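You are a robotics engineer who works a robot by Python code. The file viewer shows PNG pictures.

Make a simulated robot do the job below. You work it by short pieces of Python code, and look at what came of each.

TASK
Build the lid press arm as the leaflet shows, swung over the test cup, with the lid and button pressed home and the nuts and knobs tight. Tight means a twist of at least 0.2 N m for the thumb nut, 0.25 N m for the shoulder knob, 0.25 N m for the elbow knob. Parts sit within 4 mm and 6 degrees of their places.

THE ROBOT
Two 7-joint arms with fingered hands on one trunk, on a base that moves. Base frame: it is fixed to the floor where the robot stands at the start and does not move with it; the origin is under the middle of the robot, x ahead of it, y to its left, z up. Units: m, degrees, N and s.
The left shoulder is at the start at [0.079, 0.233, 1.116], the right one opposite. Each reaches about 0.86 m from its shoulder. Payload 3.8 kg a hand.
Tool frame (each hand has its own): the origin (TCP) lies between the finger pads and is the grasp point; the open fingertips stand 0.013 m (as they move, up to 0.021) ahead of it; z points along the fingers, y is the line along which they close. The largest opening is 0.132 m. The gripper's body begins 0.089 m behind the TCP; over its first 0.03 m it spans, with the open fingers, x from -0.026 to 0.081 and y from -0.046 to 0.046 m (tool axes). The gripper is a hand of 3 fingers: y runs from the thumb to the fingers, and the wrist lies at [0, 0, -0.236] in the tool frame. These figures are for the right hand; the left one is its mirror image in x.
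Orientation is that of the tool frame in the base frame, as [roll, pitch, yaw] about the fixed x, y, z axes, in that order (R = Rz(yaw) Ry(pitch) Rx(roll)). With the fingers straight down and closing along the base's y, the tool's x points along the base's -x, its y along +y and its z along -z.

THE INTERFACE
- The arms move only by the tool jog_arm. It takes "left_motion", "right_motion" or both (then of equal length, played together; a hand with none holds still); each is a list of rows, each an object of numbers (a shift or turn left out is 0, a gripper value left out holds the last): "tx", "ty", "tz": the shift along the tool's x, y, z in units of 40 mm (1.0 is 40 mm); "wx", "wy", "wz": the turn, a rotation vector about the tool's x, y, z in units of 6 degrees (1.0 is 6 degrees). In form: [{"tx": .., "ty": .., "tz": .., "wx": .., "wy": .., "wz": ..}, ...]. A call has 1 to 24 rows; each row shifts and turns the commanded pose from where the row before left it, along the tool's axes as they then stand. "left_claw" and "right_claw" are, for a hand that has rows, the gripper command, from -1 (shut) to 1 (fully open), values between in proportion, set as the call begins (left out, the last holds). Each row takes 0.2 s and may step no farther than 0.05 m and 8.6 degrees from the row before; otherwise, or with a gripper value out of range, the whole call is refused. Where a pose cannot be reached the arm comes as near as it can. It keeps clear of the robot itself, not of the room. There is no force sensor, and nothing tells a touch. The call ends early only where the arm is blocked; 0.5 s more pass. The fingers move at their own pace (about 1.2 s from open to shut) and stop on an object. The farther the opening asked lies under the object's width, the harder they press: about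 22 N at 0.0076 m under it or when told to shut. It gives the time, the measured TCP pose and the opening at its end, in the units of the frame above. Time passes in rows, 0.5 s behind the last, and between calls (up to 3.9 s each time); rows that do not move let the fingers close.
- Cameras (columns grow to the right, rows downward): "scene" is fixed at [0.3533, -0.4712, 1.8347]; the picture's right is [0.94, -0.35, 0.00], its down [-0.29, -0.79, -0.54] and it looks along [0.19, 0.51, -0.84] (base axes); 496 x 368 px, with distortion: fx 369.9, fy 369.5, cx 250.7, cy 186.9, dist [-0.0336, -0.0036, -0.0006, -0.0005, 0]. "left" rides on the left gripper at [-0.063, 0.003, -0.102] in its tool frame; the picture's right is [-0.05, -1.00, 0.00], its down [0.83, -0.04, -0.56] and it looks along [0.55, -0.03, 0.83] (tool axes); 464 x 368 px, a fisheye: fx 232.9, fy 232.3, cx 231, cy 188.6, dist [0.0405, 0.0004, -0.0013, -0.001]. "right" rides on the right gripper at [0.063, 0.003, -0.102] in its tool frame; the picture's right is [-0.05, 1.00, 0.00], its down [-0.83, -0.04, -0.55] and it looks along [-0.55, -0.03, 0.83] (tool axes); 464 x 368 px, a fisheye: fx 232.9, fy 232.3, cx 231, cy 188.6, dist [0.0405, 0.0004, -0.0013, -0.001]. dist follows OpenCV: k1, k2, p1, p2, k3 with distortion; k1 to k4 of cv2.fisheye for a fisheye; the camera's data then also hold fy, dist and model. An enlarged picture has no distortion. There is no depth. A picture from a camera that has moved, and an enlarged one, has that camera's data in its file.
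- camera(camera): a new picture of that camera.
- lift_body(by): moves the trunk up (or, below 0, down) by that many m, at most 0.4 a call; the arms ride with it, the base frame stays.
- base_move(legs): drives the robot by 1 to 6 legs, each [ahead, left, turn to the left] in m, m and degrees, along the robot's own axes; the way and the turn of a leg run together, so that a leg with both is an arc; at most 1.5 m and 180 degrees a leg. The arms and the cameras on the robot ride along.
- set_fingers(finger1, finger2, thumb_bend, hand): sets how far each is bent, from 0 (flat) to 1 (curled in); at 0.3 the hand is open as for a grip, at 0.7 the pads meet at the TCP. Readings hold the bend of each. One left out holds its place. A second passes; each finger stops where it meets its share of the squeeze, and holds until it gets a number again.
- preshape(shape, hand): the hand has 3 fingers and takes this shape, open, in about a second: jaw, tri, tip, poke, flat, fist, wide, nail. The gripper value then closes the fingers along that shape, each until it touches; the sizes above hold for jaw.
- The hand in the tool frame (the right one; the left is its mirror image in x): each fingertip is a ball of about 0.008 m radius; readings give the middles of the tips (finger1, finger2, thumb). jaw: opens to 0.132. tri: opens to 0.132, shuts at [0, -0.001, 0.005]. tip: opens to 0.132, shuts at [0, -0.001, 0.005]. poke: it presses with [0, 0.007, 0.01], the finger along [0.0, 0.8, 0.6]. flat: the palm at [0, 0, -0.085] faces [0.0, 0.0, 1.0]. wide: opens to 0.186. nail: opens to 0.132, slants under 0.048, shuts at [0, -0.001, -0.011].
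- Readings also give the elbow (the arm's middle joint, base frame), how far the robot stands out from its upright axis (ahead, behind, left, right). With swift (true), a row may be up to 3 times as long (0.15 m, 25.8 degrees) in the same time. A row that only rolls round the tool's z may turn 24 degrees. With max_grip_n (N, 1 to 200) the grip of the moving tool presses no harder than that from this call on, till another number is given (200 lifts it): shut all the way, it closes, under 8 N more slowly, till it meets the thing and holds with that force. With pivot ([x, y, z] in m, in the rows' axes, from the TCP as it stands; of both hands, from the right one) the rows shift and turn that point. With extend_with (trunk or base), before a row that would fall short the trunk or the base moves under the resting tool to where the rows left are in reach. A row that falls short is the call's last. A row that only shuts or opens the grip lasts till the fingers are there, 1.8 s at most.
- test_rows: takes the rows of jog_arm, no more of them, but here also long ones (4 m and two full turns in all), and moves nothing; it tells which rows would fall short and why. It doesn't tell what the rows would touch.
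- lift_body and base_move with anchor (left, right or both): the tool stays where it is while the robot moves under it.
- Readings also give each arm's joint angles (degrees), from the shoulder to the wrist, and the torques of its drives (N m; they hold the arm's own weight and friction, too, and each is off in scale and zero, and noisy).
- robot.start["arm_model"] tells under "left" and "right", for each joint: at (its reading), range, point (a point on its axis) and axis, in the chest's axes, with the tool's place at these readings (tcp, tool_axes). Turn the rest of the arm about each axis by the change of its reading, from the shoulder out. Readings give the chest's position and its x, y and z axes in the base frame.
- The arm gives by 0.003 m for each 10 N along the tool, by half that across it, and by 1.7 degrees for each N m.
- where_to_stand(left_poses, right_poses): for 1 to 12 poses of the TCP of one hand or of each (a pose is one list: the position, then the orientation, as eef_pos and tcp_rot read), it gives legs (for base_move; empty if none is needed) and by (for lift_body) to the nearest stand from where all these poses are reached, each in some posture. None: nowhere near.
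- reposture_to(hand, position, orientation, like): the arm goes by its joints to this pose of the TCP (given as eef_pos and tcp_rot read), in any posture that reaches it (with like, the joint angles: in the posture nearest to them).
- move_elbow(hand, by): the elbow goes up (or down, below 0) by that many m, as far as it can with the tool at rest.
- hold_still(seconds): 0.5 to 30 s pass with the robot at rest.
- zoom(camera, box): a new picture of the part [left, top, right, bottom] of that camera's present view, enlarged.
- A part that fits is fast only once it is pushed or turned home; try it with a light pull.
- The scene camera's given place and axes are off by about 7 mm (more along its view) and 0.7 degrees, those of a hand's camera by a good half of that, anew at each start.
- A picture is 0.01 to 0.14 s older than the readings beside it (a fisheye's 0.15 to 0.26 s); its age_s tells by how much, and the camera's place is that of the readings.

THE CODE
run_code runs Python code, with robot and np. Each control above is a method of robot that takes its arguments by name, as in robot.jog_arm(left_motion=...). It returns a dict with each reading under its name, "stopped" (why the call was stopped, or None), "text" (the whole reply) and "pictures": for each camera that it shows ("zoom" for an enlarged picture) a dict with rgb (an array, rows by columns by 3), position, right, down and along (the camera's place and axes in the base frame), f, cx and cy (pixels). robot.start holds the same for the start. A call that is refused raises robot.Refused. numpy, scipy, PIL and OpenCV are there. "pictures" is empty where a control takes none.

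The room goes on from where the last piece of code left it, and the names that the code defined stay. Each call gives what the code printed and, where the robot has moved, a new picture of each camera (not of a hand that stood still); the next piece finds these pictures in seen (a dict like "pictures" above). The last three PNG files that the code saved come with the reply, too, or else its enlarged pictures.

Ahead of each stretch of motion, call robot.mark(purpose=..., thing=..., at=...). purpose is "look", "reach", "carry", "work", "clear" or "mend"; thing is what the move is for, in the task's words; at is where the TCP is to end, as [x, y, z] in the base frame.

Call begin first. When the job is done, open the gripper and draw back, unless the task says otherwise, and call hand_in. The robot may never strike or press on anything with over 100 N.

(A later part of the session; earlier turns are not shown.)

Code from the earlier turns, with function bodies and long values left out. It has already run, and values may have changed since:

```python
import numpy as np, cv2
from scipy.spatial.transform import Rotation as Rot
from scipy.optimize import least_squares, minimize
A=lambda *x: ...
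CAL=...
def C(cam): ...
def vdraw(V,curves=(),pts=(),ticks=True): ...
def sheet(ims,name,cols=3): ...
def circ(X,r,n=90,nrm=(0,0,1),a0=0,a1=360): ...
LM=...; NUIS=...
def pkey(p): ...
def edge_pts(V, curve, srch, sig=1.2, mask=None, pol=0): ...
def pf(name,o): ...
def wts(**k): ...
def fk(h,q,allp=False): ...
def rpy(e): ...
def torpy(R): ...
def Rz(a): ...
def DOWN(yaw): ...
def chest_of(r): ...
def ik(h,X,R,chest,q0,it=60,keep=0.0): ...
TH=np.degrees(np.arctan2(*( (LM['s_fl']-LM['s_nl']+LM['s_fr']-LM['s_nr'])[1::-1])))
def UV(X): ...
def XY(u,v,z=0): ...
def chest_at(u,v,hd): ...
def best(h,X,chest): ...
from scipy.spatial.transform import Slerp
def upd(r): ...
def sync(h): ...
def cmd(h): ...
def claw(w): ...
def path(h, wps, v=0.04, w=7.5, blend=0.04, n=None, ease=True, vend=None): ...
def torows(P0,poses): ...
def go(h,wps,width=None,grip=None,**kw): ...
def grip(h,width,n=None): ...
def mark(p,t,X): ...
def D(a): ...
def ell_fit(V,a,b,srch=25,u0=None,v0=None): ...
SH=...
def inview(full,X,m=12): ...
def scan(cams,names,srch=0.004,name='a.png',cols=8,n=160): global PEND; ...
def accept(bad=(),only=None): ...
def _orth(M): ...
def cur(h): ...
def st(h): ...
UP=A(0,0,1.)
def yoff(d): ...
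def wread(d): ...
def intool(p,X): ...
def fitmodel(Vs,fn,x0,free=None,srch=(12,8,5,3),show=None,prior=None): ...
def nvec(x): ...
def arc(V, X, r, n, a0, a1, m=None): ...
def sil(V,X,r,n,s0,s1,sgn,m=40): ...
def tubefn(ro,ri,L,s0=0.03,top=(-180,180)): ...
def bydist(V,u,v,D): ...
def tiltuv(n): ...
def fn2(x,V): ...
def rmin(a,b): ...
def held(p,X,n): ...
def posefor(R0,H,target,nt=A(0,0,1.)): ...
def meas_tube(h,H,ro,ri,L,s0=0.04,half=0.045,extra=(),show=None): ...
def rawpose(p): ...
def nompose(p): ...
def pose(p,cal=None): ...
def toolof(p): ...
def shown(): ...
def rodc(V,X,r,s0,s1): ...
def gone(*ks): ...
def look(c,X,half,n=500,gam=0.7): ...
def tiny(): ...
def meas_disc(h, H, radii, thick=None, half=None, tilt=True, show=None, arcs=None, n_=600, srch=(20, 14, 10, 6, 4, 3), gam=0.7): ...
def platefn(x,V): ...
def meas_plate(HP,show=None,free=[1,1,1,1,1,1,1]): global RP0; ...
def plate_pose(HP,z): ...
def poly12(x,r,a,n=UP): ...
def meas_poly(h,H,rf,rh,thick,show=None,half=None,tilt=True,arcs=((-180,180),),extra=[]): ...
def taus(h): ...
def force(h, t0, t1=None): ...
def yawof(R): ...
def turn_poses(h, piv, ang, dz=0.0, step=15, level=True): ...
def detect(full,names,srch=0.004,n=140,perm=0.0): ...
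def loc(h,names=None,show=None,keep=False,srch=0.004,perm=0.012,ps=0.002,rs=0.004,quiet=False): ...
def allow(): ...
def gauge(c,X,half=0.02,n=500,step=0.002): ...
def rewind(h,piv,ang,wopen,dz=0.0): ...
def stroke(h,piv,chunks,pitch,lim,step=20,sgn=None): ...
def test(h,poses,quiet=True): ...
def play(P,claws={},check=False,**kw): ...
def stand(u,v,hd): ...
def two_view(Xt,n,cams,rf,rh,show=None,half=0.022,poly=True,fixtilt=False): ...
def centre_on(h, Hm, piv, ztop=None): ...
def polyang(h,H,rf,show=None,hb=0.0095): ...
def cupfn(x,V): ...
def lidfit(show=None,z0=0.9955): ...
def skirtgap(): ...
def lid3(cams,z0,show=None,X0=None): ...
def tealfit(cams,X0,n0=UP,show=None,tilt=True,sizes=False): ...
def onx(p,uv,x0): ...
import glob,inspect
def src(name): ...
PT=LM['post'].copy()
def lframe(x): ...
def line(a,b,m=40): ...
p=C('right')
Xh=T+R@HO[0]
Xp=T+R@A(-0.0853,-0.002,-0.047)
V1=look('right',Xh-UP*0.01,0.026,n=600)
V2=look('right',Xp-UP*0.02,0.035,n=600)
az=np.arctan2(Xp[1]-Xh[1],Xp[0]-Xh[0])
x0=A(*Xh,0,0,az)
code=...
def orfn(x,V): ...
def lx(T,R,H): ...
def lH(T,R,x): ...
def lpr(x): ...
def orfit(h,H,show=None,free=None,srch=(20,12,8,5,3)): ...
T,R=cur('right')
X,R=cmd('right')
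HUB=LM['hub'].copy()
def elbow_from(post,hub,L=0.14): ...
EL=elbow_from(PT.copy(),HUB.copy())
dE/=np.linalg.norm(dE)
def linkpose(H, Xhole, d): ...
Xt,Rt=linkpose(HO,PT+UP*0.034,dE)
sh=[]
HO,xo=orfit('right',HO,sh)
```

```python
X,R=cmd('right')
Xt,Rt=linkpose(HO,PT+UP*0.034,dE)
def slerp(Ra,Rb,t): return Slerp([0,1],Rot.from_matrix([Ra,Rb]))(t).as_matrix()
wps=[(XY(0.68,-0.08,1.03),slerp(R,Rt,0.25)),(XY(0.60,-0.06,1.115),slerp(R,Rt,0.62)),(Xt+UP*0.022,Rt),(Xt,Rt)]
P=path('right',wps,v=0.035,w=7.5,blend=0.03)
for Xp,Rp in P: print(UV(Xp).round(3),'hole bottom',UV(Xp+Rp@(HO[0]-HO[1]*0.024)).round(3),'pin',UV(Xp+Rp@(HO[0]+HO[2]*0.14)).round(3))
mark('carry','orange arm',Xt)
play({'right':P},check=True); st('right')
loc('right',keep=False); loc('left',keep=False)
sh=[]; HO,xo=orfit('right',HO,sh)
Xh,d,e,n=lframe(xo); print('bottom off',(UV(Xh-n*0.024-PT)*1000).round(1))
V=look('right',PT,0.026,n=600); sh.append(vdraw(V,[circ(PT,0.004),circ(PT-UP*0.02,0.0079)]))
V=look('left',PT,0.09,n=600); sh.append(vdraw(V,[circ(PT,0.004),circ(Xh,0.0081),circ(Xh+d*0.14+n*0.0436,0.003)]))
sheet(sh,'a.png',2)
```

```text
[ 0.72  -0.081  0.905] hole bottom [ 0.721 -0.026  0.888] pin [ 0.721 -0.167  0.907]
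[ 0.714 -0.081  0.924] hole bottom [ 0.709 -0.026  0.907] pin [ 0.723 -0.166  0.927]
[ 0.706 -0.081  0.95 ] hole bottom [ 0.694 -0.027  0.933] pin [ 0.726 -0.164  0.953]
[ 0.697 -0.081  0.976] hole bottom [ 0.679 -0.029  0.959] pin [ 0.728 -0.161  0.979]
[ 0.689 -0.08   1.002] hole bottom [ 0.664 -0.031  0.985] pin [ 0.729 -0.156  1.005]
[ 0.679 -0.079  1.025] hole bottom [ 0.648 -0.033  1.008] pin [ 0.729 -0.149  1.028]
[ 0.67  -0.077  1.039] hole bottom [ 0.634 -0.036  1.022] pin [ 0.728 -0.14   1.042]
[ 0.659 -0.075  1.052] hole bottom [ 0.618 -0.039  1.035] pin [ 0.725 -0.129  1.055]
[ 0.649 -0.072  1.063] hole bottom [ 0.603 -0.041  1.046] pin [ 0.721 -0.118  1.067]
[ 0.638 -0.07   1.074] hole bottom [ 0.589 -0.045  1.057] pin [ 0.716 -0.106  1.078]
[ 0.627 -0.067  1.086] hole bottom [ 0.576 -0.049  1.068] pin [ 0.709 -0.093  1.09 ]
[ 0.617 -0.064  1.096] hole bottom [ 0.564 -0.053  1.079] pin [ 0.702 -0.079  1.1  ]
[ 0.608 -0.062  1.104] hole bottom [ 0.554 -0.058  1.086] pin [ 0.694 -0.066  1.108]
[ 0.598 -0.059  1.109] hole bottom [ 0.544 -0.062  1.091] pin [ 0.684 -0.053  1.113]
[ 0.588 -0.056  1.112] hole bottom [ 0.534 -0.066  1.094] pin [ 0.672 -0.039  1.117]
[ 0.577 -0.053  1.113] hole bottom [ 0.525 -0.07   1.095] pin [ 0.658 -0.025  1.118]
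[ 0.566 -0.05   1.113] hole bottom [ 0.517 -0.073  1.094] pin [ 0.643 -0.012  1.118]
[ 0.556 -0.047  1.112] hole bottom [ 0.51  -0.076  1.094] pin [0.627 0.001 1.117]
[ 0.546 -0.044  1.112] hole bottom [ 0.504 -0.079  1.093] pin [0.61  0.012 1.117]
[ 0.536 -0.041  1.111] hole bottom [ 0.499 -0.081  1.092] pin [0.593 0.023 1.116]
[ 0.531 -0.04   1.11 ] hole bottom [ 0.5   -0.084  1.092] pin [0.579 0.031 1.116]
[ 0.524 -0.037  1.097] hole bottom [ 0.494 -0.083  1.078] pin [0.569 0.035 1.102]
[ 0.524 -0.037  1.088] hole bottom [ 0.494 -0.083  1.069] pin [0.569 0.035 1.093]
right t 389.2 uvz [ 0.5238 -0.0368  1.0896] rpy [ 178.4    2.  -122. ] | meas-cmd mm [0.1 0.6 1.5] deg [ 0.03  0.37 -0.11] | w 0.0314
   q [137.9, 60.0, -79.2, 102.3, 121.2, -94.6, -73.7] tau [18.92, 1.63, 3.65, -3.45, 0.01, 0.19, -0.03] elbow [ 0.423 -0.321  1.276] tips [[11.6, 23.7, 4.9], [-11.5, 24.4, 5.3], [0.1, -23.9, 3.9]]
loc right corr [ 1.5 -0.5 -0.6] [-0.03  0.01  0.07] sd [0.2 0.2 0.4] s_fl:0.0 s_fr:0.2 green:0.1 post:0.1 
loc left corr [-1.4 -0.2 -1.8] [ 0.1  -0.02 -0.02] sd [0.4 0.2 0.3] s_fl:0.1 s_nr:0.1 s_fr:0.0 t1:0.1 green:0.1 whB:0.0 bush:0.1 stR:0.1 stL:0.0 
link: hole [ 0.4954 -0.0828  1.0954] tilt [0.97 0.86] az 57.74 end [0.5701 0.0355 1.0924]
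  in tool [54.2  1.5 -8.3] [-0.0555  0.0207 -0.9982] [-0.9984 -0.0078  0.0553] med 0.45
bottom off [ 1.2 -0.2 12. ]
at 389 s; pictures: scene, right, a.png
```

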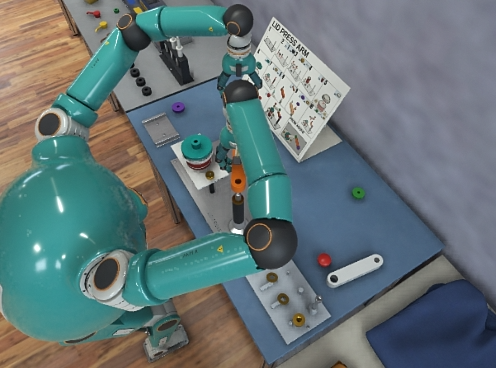

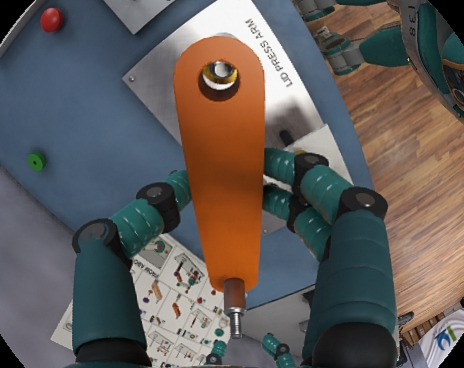

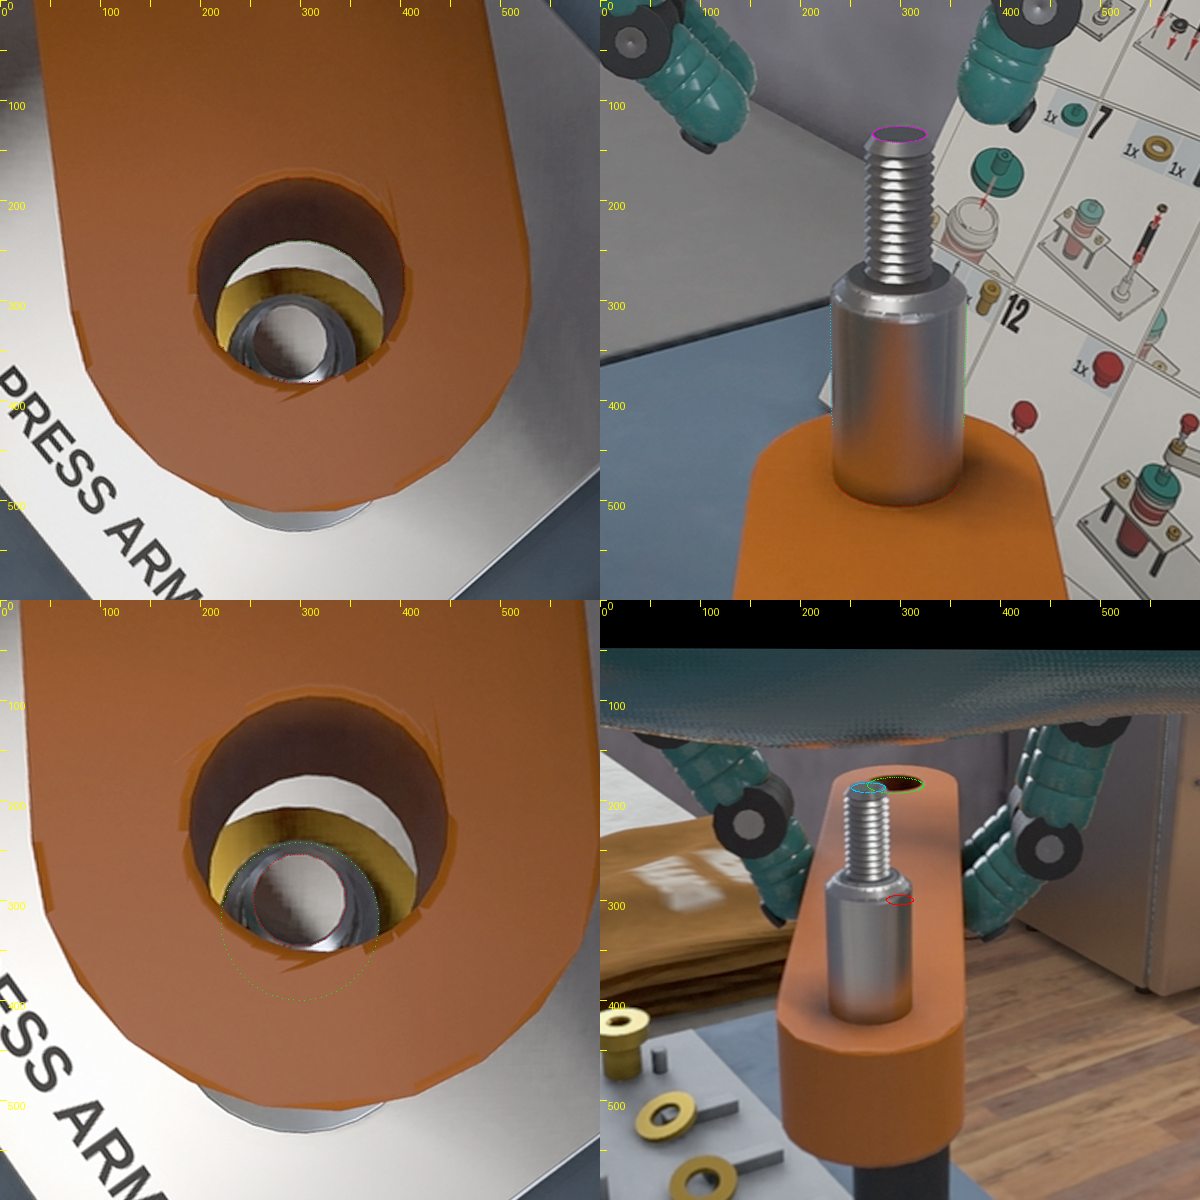

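```python
sync('right')
Xt,Rt=linkpose(HO,A(PT[0],PT[1],1.0455+0.024),dE)
mark('carry','orange arm',Xt-UP*0.0315)
go('right',[(Xt+UP*0.018,Rt),(Xt,Rt)],v=0.01,blend=0.004); st('right')
loc('right',keep=False)
sh=[]; HO,xo=orfit('right',HO,sh,srch=(12,8,5,3))
Xh,d,e,n=lframe(xo); print('bottom off',(UV(Xh-n*0.024-PT)*1000).round(1))
V=look('right',PT,0.026,n=600); sh.append(vdraw(V,[circ(PT,0.004),circ(PT-UP*0.02,0.0079)]))
V=look('left',PT-UP*0.02,0.09,n=600); sh.append(vdraw(V,[circ(PT,0.004),circ(Xh,0.0081),circ(Xh+d*0.14+n*0.0436,0.003)]))
sheet(sh,'a.png',2)
```

```text
right t 390.5 uvz [ 0.5225 -0.0362  1.0647] rpy [ 179.     3.1 -121.9] | meas-cmd mm [-1.2  1.2  0.5] deg [-0.18 -0.13  0.06] | w 0.0314
   q [136.7, 61.3, -80.8, 106.7, 119.0, -90.3, -72.4] tau [18.64, 1.77, 3.65, -3.42, -0.02, 0.21, 0.01] elbow [ 0.42  -0.332  1.267] tips [[11.6, 23.7, 4.9], [-11.5, 24.4, 5.3], [0.1, -23.9, 3.9]]
loc right corr [ 1.  -1.3  0.3] [ 0.05 -0.03 -0.1 ] sd [0.2 0.2 0.4] s_fl:0.0 s_fr:0.2 green:0.1 post:0.1 
link: hole [ 0.4936 -0.0831  1.0701] tilt [-0.23 -0.39] az 57.48 end [0.5688 0.0349 1.0712]
  in tool [54.4  1.5 -8. ] [-0.0471  0.0169 -0.9987] [-0.9988 -0.0104  0.0469] med 0.44
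bottom off [ -0.1   0.  -13.3]
at 391 s; pictures: scene, right, a.png
```

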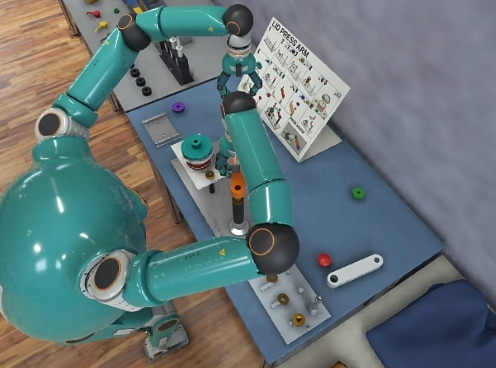

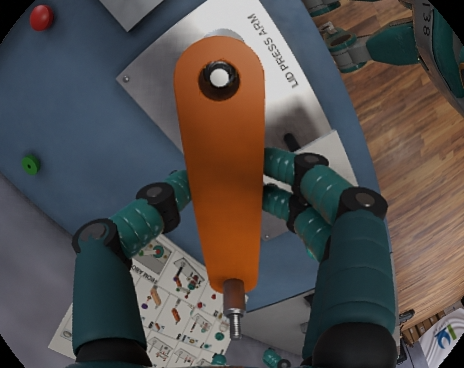

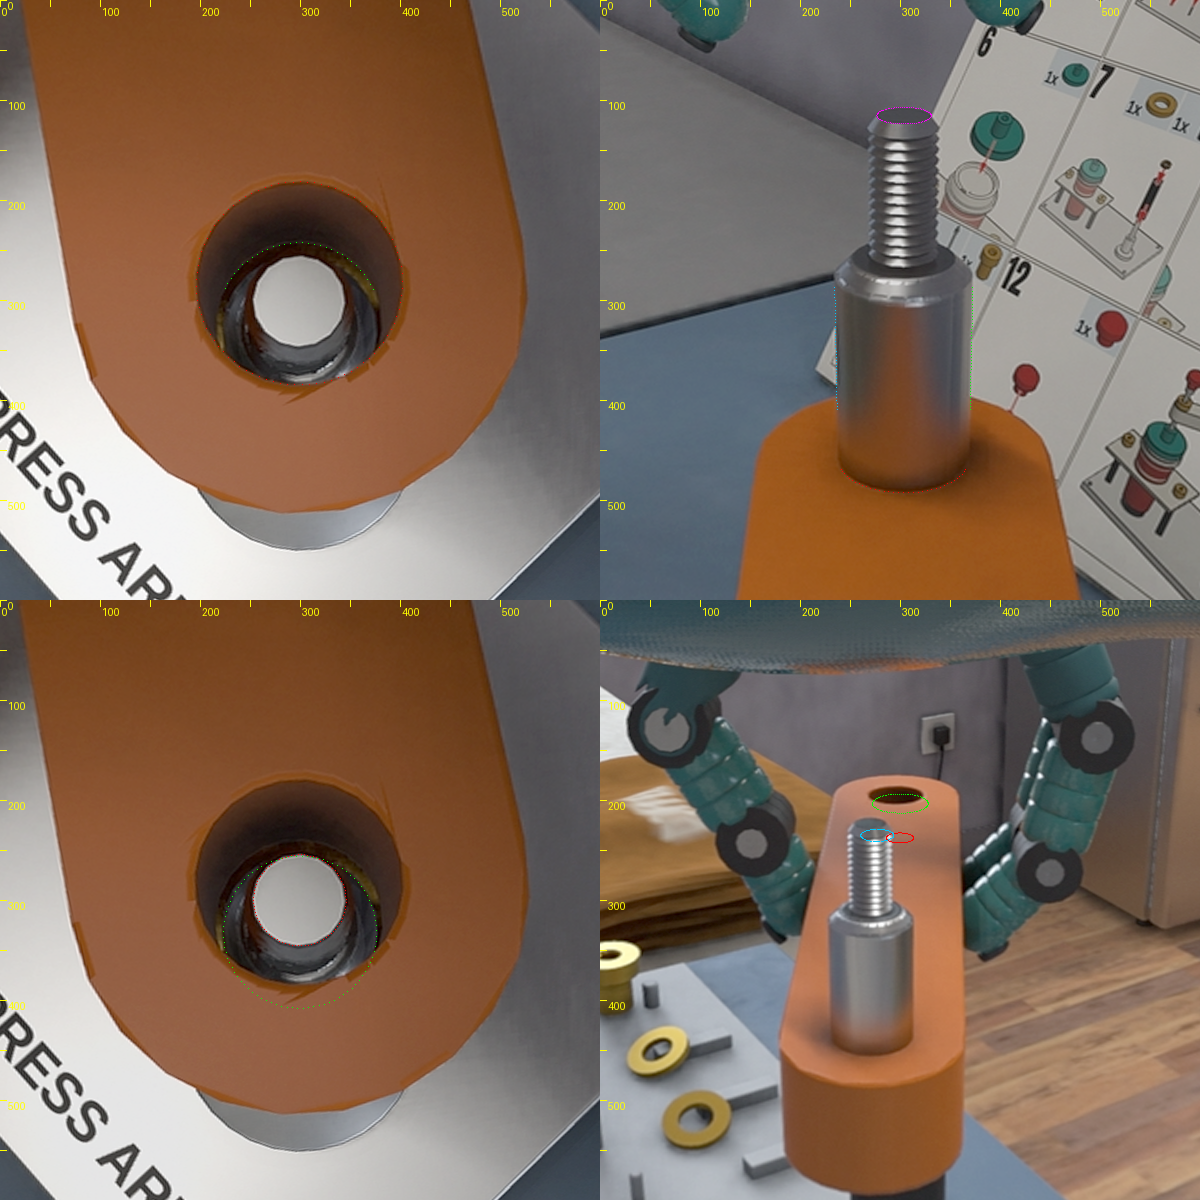

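```python
X,R=cmd('right'); t0=taus('right')
go('right',[(X-UP*0.014,R)],v=0.005); st('right'); F=force('right',t0); print(F)
loc('right',keep=False)
sh=[]; HO2,xo=orfit('right',HO,sh,srch=(12,8,5,3))
sheet(sh,'a.png',2)
```

```text
right t 391.8 uvz [ 0.5236 -0.0367  1.052 ] rpy [ 179.     3.1 -121.9] | meas-cmd mm [-0.1  0.7  1.8] deg [-0.16 -0.09  0.02] | w 0.0315
   q [135.4, 61.3, -81.1, 107.9, 117.8, -89.1, -71.8] tau [16.35, 1.85, 3.14, -2.19, 0.15, -0.44, 0.0] elbow [ 0.424 -0.334  1.261] tips [[11.6, 23.7, 4.9], [-11.5, 24.4, 5.3], [0.1, -23.9, 3.9]]
(array([1.6, 2.3, 2.8]), -0.02)
loc right corr [ 0.2 -0.1 -0.2] [-0.03  0.01 -0.06] sd [0.2 0.2 0.4] s_fl:0.0 s_fr:0.2 green:0.1 post:0.1 
link: hole [ 0.4945 -0.0816  1.0568] tilt [-0.52  0.55] az 57.45 end [0.5699 0.0364 1.0564]
  in tool [53.1  1.4 -7.9] [-0.0568  0.0306 -0.9979] [-0.9983 -0.0113  0.0565] med 0.83
at 392 s; pictures: scene, right, a.png
```

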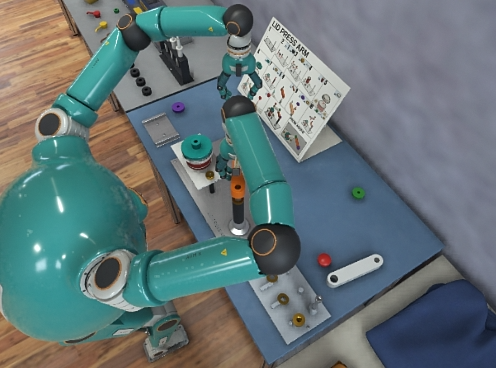

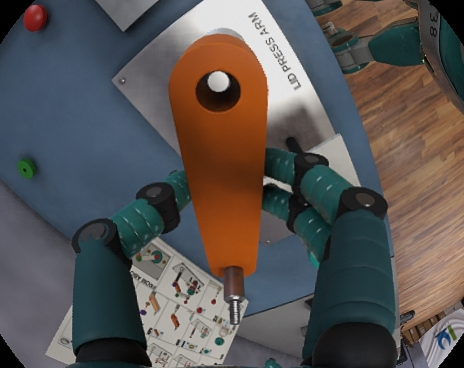

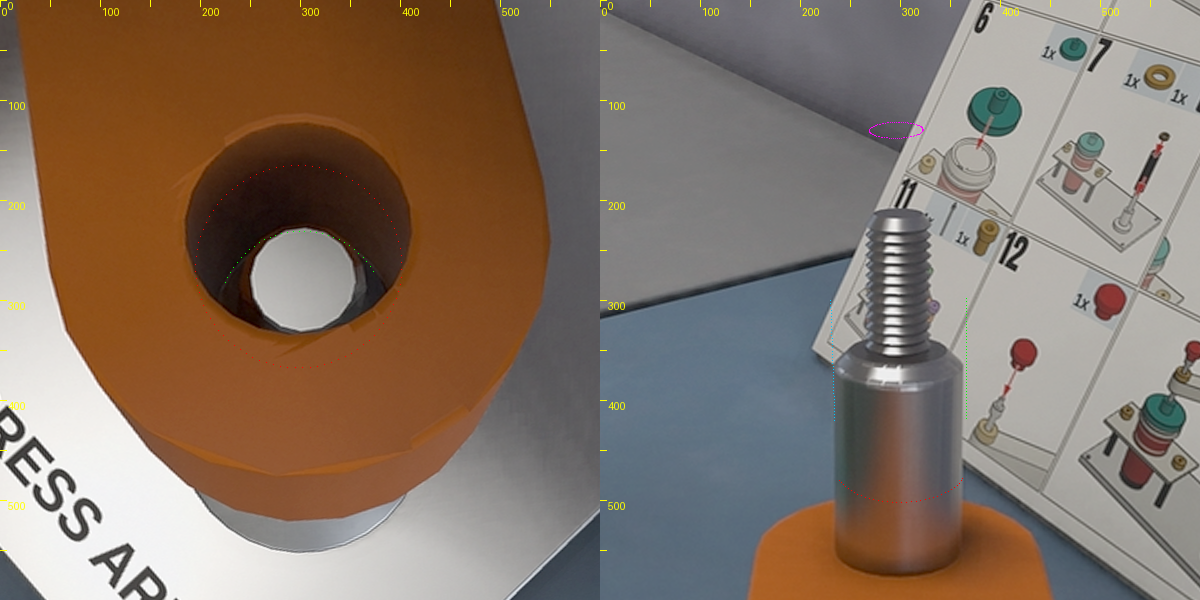

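```python
def rotH(H,deg,piv=A(0,0,0.0045)):
    Q=Rot.from_euler('y',deg,degrees=True).as_matrix(); return (Q@(H[0]-piv)+piv,Q@H[1],Q@H[2])
Hg=rotH(HO,9); print(Hg)
sh=[]; HO2,xo=orfit('right',Hg,None,srch=(30,20,12,8,5,3)); HO2,xo=orfit('right',HO2,sh,srch=(8,5,3))
Xh,d,e,n=lframe(xo); print('bottom',UV(Xh-n*0.024),(UV(Xh-n*0.024-PT)*1000).round(1))
loc('left',keep=False)
V=look('left',PT-UP*0.02,0.09,n=600); sh.append(vdraw(V,[circ(PT,0.004),circ(Xh,0.0081),circ(Xh+d*0.14+n*0.0436,0.003)]))
V=look('scene',PT-UP*0.02,0.06,n=600); sh.append(vdraw(V,[circ(PT,0.004),circ(Xh,0.0081),circ(Xh+d*0.14+n*0.0436,0.003)]))
sheet(sh,'a.png',2)
```

```text
(array([ 0.0517,  0.0015, -0.0164]), array([-0.2027,  0.0169, -0.9791]), array([-0.9792, -0.0104,  0.2026]))
link: hole [ 0.4954 -0.0806  1.0653] tilt [4.85 7.03] az 57.62 end [0.5694 0.0364 1.0446]
  in tool [ 51.4   1.3 -16.3] [-0.2006  0.0108 -0.9796] [-0.9796 -0.0099  0.2005] med 0.45
link: hole [ 0.4954 -0.0806  1.0654] tilt [4.87 7.04] az 57.61 end [0.5694 0.0364 1.0446]
  in tool [ 51.4   1.3 -16.3] [-0.2007  0.0107 -0.9796] [-0.9796 -0.0101  0.2006] med 0.42
bottom [ 0.4934 -0.0835  1.0416] [ -0.4  -0.5 -17.8]
loc left corr [-1.3 -0.3 -1.8] [ 0.1  -0.02 -0.01] sd [0.4 0.2 0.3] s_fl:0.0 s_fr:0.0 t1:0.2 green:0.1 whB:0.0 bush:0.1 stR:0.0 stL:0.0
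at 392 s; pictures: a.png
```

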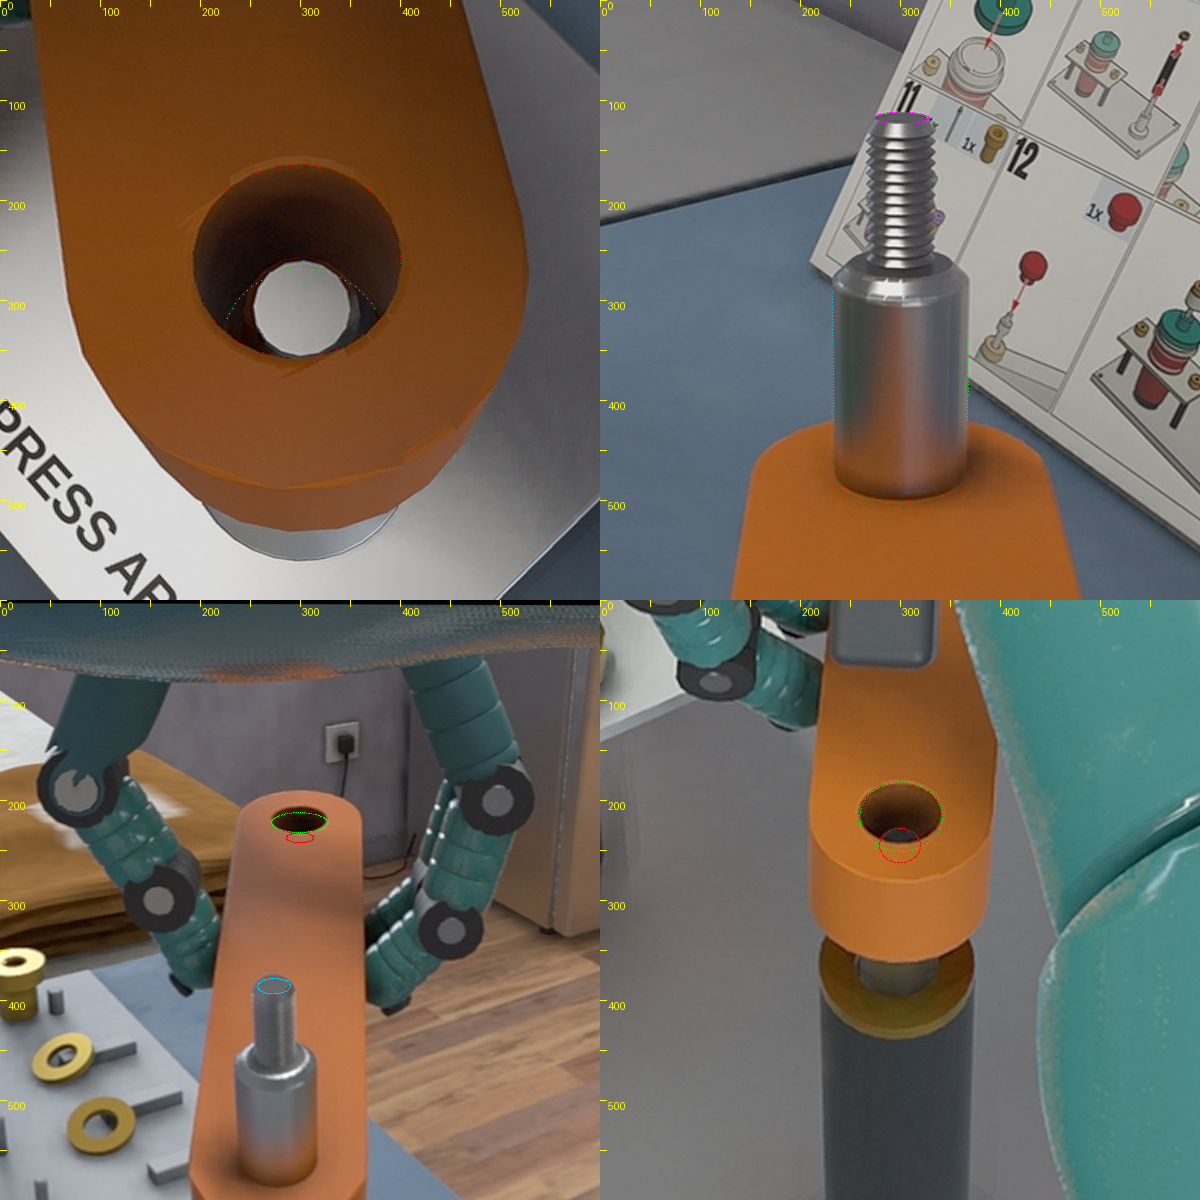

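```python
HO=HO2; sync('right'); X,R=cmd('right')
Xt,Rt=linkpose(HO,A(PT[0],PT[1],1.0435+0.024),dE)
mark('mend','orange arm',Xt)
Pb=HO[0]-HO[1]*0.024; B0=X+R@Pb; B1=Xt+Rt@Pb
P=[]
for t,s in [(0.1,0.5),(0.35,0.9),(0.65,1),(0.9,1),(1,1)]:
    Ri=slerp(R,Rt,t); P.append((B0+(B1-B0)*s-Ri@Pb,Ri))
play({'right':P},{'right':-1},check=True,max_grip_n=28); st('right')
loc('right',keep=False)
sh=[]; HO,xo=orfit('right',HO,sh,srch=(20,12,8,5,3))
Xh,d,e,n=lframe(xo); print('bottom',UV(Xh-n*0.024),(UV(Xh-n*0.024-PT)*1000).round(1))
sheet(sh,'a.png',2)
```

```text
right t 393.0 uvz [ 0.5221 -0.0393  1.0604] rpy [ 179.7   11.8 -121.8] | meas-cmd mm [-0.9 -1.2 -1.4] deg [ 0.07 -0.37  0.03] | w 0.0308
   q [134.0, 67.7, -78.0, 114.3, 115.4, -82.6, -71.1] tau [16.09, 1.47, 3.16, -3.11, -0.12, -0.1, -0.02] elbow [ 0.409 -0.364  1.258] tips [[11.6, 23.7, 4.9], [-11.5, 24.4, 5.3], [-0.3, -23.0, 3.5]]
loc right corr [-0.5 -1.6 -3.3] [-0.25  0.07  0.11] sd [0.4 0.6 0.6] s_fl:0.2 s_fr:0.4 green:0.3 
link: hole [ 0.4918 -0.0863  1.061 ] tilt [-0.63 -0.48] az 57.84 end [0.5663 0.0322 1.0629]
  in tool [ 52.    1.6 -15. ] [-0.1882  0.0096 -0.9821] [-0.9821 -0.0096  0.1881] med 0.32
bottom [ 0.492  -0.0861  1.037 ] [ -1.7  -3.1 -22.4]
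at 393 s; pictures: scene, right, a.png
```

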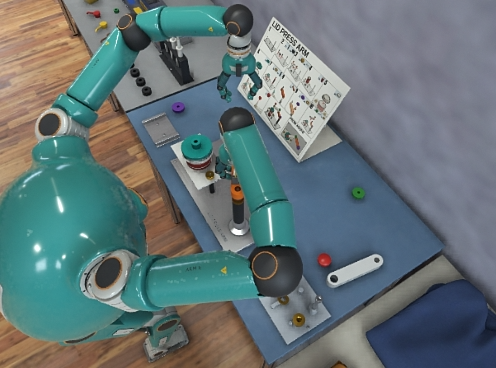

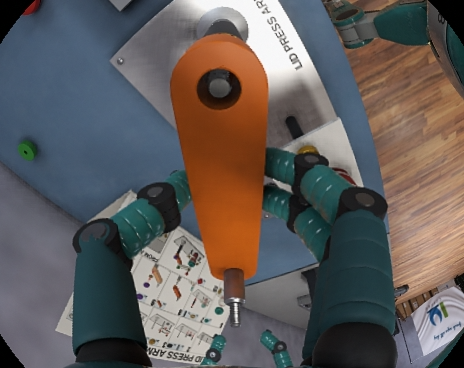

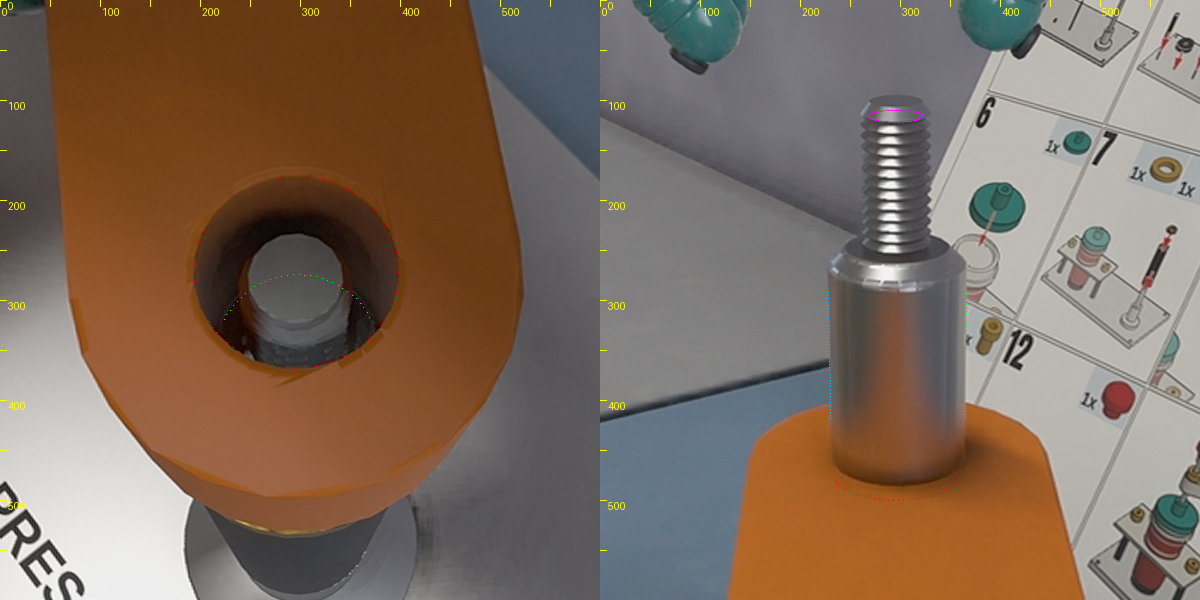

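```python
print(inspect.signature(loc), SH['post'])
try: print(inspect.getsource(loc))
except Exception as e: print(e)
det=loc('right',keep=False,show='b.png')
Hg=rotH(HO,-0.9)
sh=[]; HO,xo=orfit('right',Hg,sh,srch=(12,8,5,3))
loc('left',keep=False)
Xh,d,e,n=lframe(xo)
V=look('right',PT,0.02,n=600); sh.append(vdraw(V,[circ(PT,0.004),circ(PT-UP*0.02,0.0079)]))
V=look('left',PT-UP*0.01,0.05,n=600); sh.append(vdraw(V,[circ(PT,0.004),circ(Xh,0.0081),circ(Xh+d*0.14+n*0.0436,0.003)]))
sheet(sh,'a.png',2)
```

```text
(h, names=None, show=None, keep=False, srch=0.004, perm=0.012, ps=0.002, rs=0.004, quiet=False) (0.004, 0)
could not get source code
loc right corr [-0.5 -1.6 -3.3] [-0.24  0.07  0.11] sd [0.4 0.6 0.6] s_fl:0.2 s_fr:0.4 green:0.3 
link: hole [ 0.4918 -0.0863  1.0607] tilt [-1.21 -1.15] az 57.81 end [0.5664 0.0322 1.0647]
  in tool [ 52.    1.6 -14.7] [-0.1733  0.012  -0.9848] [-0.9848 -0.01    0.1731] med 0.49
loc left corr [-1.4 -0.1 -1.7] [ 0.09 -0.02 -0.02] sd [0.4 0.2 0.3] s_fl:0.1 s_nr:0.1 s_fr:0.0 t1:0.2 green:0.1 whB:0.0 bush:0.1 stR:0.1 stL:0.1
at 393 s; pictures: b.png, a.png
```

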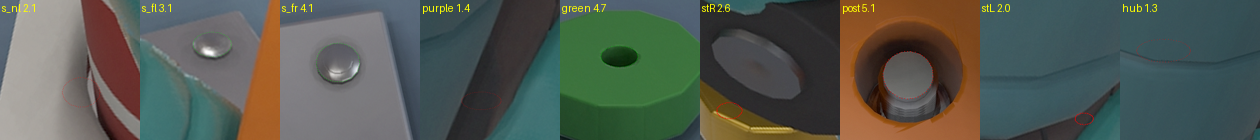

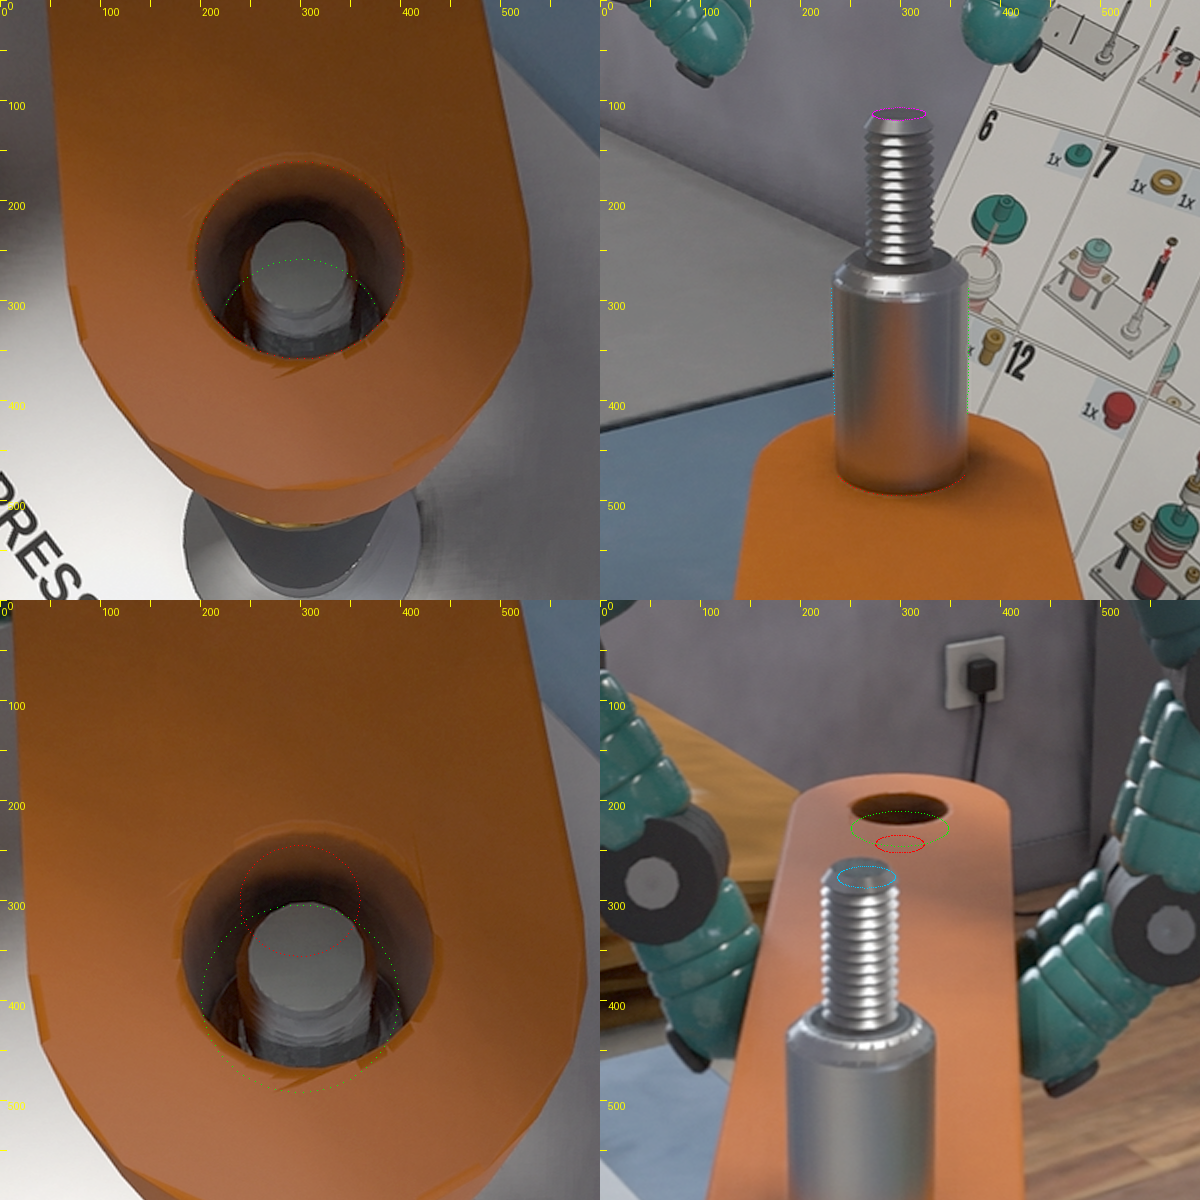

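```python
code='''
def loc2(h,names,srch=0.004,ps=0.002,rs=0.004,sig={},det=None):
    full=C(h); key=pkey(full)
    det=[d for d in (det or detect(full,names,srch)) if d['k'] in names]
    o0,R0=rawpose(full); cal=CAL[h]; Rc=Rot.from_rotvec(cal[3:]).as_matrix()
    def rr(nu):
        R=Rot.from_rotvec(nu[3:]).as_matrix()@R0; o=o0+nu[:3]+R@cal[:3]; R=R@Rc
        return A([np.cross((LM[d['k']]-o)@R,d['d']) for d in det])
    w=A([sig.get(d['k'],0.0003) for d in det])[:,None]
    s=least_squares(lambda nu:np.r_[(rr(nu)/w).ravel(),nu/A(ps,ps,ps,rs,rs,rs)],np.zeros(6),x_scale=0.001)
    NUIS[key]=s.x; e=np.linalg.norm(rr(s.x),axis=1); sd=np.sqrt(np.diag(np.linalg.inv(s.jac.T@s.jac)))
    print('loc2',h,'corr',(UV(s.x[:3])*1000).round(1),np.degrees(UV(s.x[3:])).round(2),'sd',(sd[:3]*1000).round(1),{d['k']:round(float(x*1000),1) for d,x in zip(det,e)})
'''
exec(code); open('lib12.py','a').write(code)
loc2('right',['s_fl','s_fr','green','post'],sig={'post':0.00005},det=det)
sh=[]; HO,xo=orfit('right',HO,sh,srch=(8,5,3))
Xh,d,e,n=lframe(xo); print('bottom',UV(Xh-n*0.024),(UV(Xh-n*0.024-PT)*1000).round(1))
V=look('right',PT,0.02,n=600); sh.append(vdraw(V,[circ(PT,0.004),circ(PT-UP*0.02,0.0079)]))
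V=look('left',PT-UP*0.01,0.05,n=600); sh.append(vdraw(V,[circ(PT,0.004),circ(Xh,0.0081),circ(Xh+d*0.14+n*0.0436,0.003)]))
sheet(sh[2:],'a.png',2)
```

```text
Traceback (most recent call last):
  File "code154", line 15, in <module>
    loc2('right',['s_fl','s_fr','green','post'],sig={'post':0.00005},det=det)
    ~~~~^^^^^^^^^^^^^^^^^^^^^^^^^^^^^^^^^^^^^^^^^^^^^^^^^^^^^^^^^^^^^^^^^^^^^
TypeError: 'int' object is not iterable
at 393 s; pictures: none, as the robot has not moved
```

```python
loc2('right',['s_fl','s_fr','green','post'],sig={'post':0.00005},srch=0.006)
sh=[]; HO,xo=orfit('right',HO,sh,srch=(8,5,3))
Xh,d,e,n=lframe(xo); print('bottom',UV(Xh-n*0.024),(UV(Xh-n*0.024-PT)*1000).round(1))
V=look('right',PT,0.02,n=600); sh.append(vdraw(V,[circ(PT,0.004),circ(PT-UP*0.02,0.0079)]))
V=look('left',PT-UP*0.01,0.05,n=600); sh.append(vdraw(V,[circ(PT,0.004),circ(Xh,0.0081),circ(Xh+d*0.14+n*0.0436,0.003)]))
sheet(sh[2:],'a.png',2)
```

```text
loc2 right corr [1.7 1.6 0.5] [-0.71  0.63 -0.03] sd [0.1 0.1 0.4] {'s_fl': 0.2, 's_fr': 0.2, 'green': 0.1, 'post': 0.0}
link: hole [ 0.4932 -0.0838  1.0643] tilt [-0.68 -0.61] az 57.68 end [0.5681 0.0345 1.0665]
  in tool [ 52.    1.6 -14.8] [-0.1742  0.0132 -0.9846] [-0.9847 -0.0099  0.1741] med 0.49
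bottom [ 0.4935 -0.0836  1.0403] [ -0.3  -0.5 -19.1]
at 393 s; pictures: a.png
```

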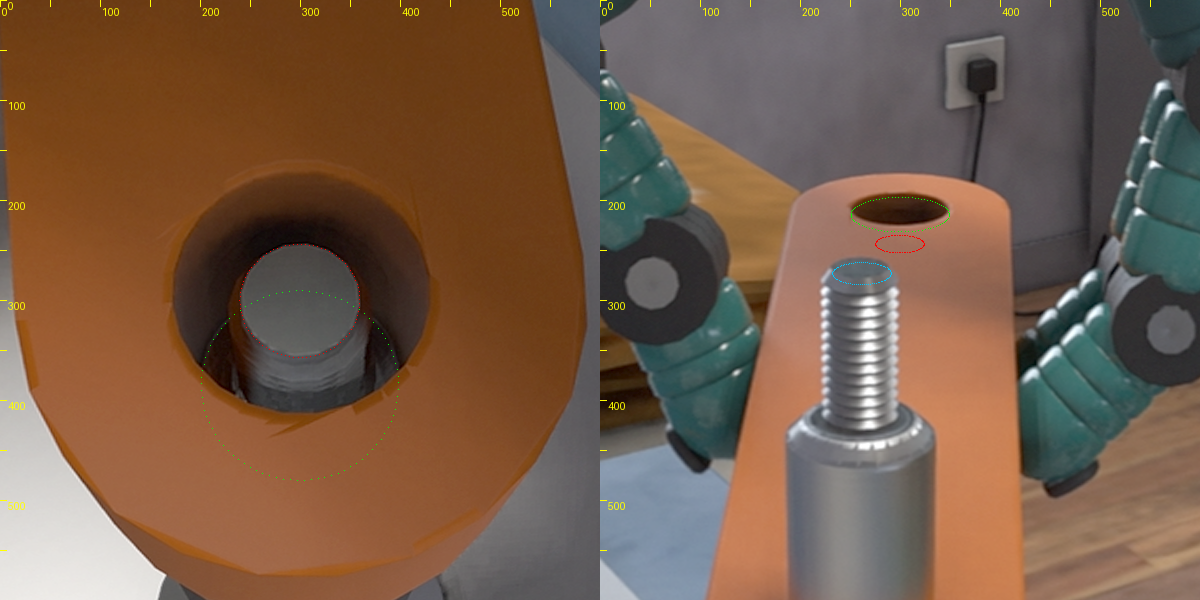

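```python
X,R=cmd('right'); t0=taus('right')
mark('carry','orange arm',X-UP*0.026)
P=[(X+dE*a*0.001-UP*b*0.001,R) for a,b in [(0.6,0.3),(1.2,1.2),(0.3,2.2),(1.0,3.2),(0.6,4.2)]]
play({'right':P}); st('right'); print(force('right',t0))
def orcheck(H,left=True):
    loc2('right',['s_fl','s_fr','green','post'],sig={'post':0.00005},srch=0.006)
    sh=[]; H,xo=orfit('right',H,None,srch=(30,20,12,8,5,3)); H,xo=orfit('right',H,sh,srch=(10,8,5,3))
    Xh,d,e,n=lframe(xo); off=Xh-n*0.024-PT; print('bottom',UV(Xh-n*0.024),'along %.2f across %.2f'%(off@dE*1000,off@np.cross(UP,dE)*1000))
    if left:
        loc('left',keep=False,quiet=True)
        V=look('left',PT-UP*0.01,0.05,n=600); sh.append(vdraw(V,[circ(PT,0.004),circ(Xh,0.0081),circ(Xh+d*0.14+n*0.0436,0.003)]))
    sheet(sh,'a.png',3); return H,xo
HO,xo=orcheck(HO)
```

```text
right t 394.0 uvz [ 0.5218 -0.0381  1.0581] rpy [ 179.6   11.9 -121.8] | meas-cmd mm [-1.6 -0.5  0.5] deg [ 0.15 -0.33  0.03] | w 0.0308
   q [133.7, 67.5, -78.1, 114.5, 115.0, -82.3, -70.9] tau [16.77, 1.16, 4.11, -3.67, -0.13, 0.34, 0.01] elbow [ 0.407 -0.363  1.254] tips [[11.6, 23.7, 4.9], [-11.5, 24.4, 5.3], [-0.3, -23.0, 3.5]]
(array([-0.3, -1.6, -2. ]), 0.03)
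loc2 right corr [ 1.6 -0.3  0.4] [-0.08  0.12  0.06] sd [0.1 0.1 0.4] {'s_fl': 0.1, 's_fr': 0.2, 'green': 0.2, 'post': 0.0}
link: hole [ 0.4931 -0.0838  1.0614] tilt [-0.77 -1.15] az 57.70 end [0.5679 0.0345 1.0648]
  in tool [ 52.6   1.8 -14.1] [-0.1798  0.009  -0.9837] [-0.9837 -0.0112  0.1797] med 0.43
link: hole [ 0.4931 -0.0838  1.0614] tilt [-0.6  -1.23] az 57.73 end [0.5679 0.0345 1.0648]
  in tool [ 52.6   1.8 -14.1] [-0.1802  0.0057 -0.9836] [-0.9836 -0.0107  0.1801] med 0.47
bottom [ 0.4934 -0.0833  1.0374] along -0.47 across 0.16
at 394 s; pictures: scene, right, a.png
```

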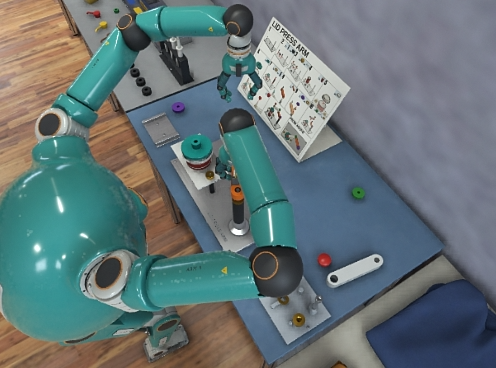

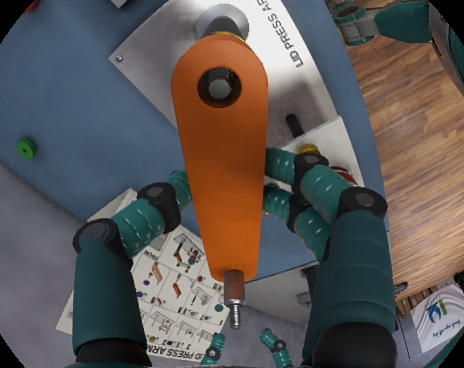

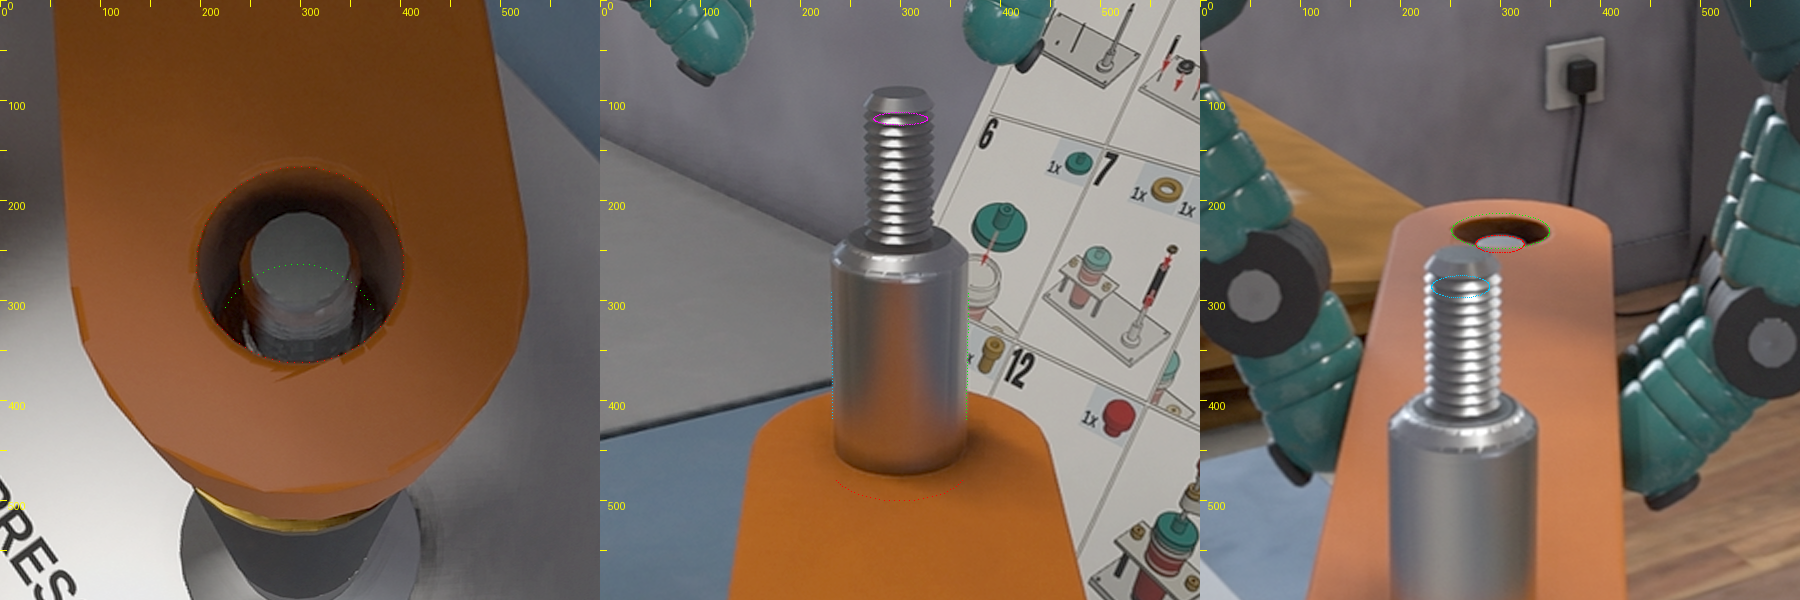

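```python
code='''
def orfn(x,V):
    X,d,e,n=lframe(x); Pn=X+d*0.14
    if V['tag']=='hole': return [arc(V,X,0.0081,n,*V.get('arc',(-180,180)))]
    return [arc(V,Pn,0.0080,n,-70,70),sil(V,Pn+n*0.023,0.0080,n,0,0.016,1),sil(V,Pn+n*0.023,0.0080,n,0,0.016,-1),arc(V,Pn+n*0.0436,0.003,n,100,260),arc(V,Pn,0.018,n,110,150),arc(V,Pn,0.018,n,210,250)]
def escore(V,cs):
    s=0
    for c in cs:
        e=edge_pts(V,c,2.5); s+=np.minimum(e[3],25).mean()
    return s
def orfit(h,H,show=None,harc=(-180,180),span=3.0):
    T,R=cur(h); x=lx(T,R,H); X,d,e,n=lframe(x)
    V1=look(h,X-n*0.005,0.026,n=600); V2=look(h,X+d*0.14+n*0.022,0.04,n=600); V1['tag']='hole';V2['tag']='pin'; V1['arc']=harc
    best=None
    for a in np.arange(-span,span+.01,0.5):
        Q=Rot.from_euler('y',a,degrees=True).as_matrix(); xs=lx(T,R,(H[0],Q@H[1],Q@H[2]))
        xs,m=fitmodel([V1],orfn,xs,free=[1,1,1,0,0,0],srch=(20,10,5))
        xs,m=fitmodel([V1,V2],orfn,xs,srch=(8,5,3)); s=escore(V2,orfn(xs,V2))
        if best is None or s>best[0]: best=(s,xs,m)
    s,x,m=best
    if show is not None: show+= [vdraw(V,orfn(x,V)) for V in (V1,V2)]
    lpr(x); H=lH(T,R,x)
    print('  in tool',(H[0]*1000).round(1),H[1].round(4),H[2].round(4),'med %.2f'%m,'score %.0f'%s); return H,x
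def orcheck(H,left=True,harc=(-180,180)):
    loc2('right',['s_fl','s_fr','green','post'],sig={'post':0.00005},srch=0.006)
    sh=[]; H,xo=orfit('right',H,sh,harc=harc)
    Xh,d,e,n=lframe(xo); off=Xh-n*0.024-PT; print('bottom',UV(Xh-n*0.024),'along %.2f across %.2f'%(off@dE*1000,off@np.cross(UP,dE)*1000),'pin up %.2f deg'%np.degrees(np.arcsin(d[2])))
    if left:
        loc('left',keep=False,quiet=True)
        V=look('left',PT-UP*0.01,0.05,n=600); sh.append(vdraw(V,[circ(PT,0.004),circ(Xh,0.0081),circ(Xh+d*0.14+n*0.0436,0.003)]))
    sheet(sh,'a.png',3); return H,xo
'''
exec(code); open('lib12.py','a').write(code)
HO,xo=orcheck(HO)
```

```text
loc2 right corr [ 1.7 -0.1  0.1] [-0.14  0.1   0.08] sd [0.1 0.1 0.4] {'s_fl': 0.1, 's_fr': 0.3, 'green': 0.2, 'post': 0.0}
link: hole [ 0.4933 -0.0836  1.0607] tilt [-1.76 -2.21] az 57.71 end [0.5679 0.0346 1.0676]
  in tool [ 52.5   1.8 -13.7] [-0.1547  0.0133 -0.9879] [-0.9879 -0.0112  0.1546] med 0.43 score 101
bottom [ 0.494  -0.0827  1.0368] along 0.38 across -0.04 pin up 2.81 deg
at 394 s; pictures: a.png
```

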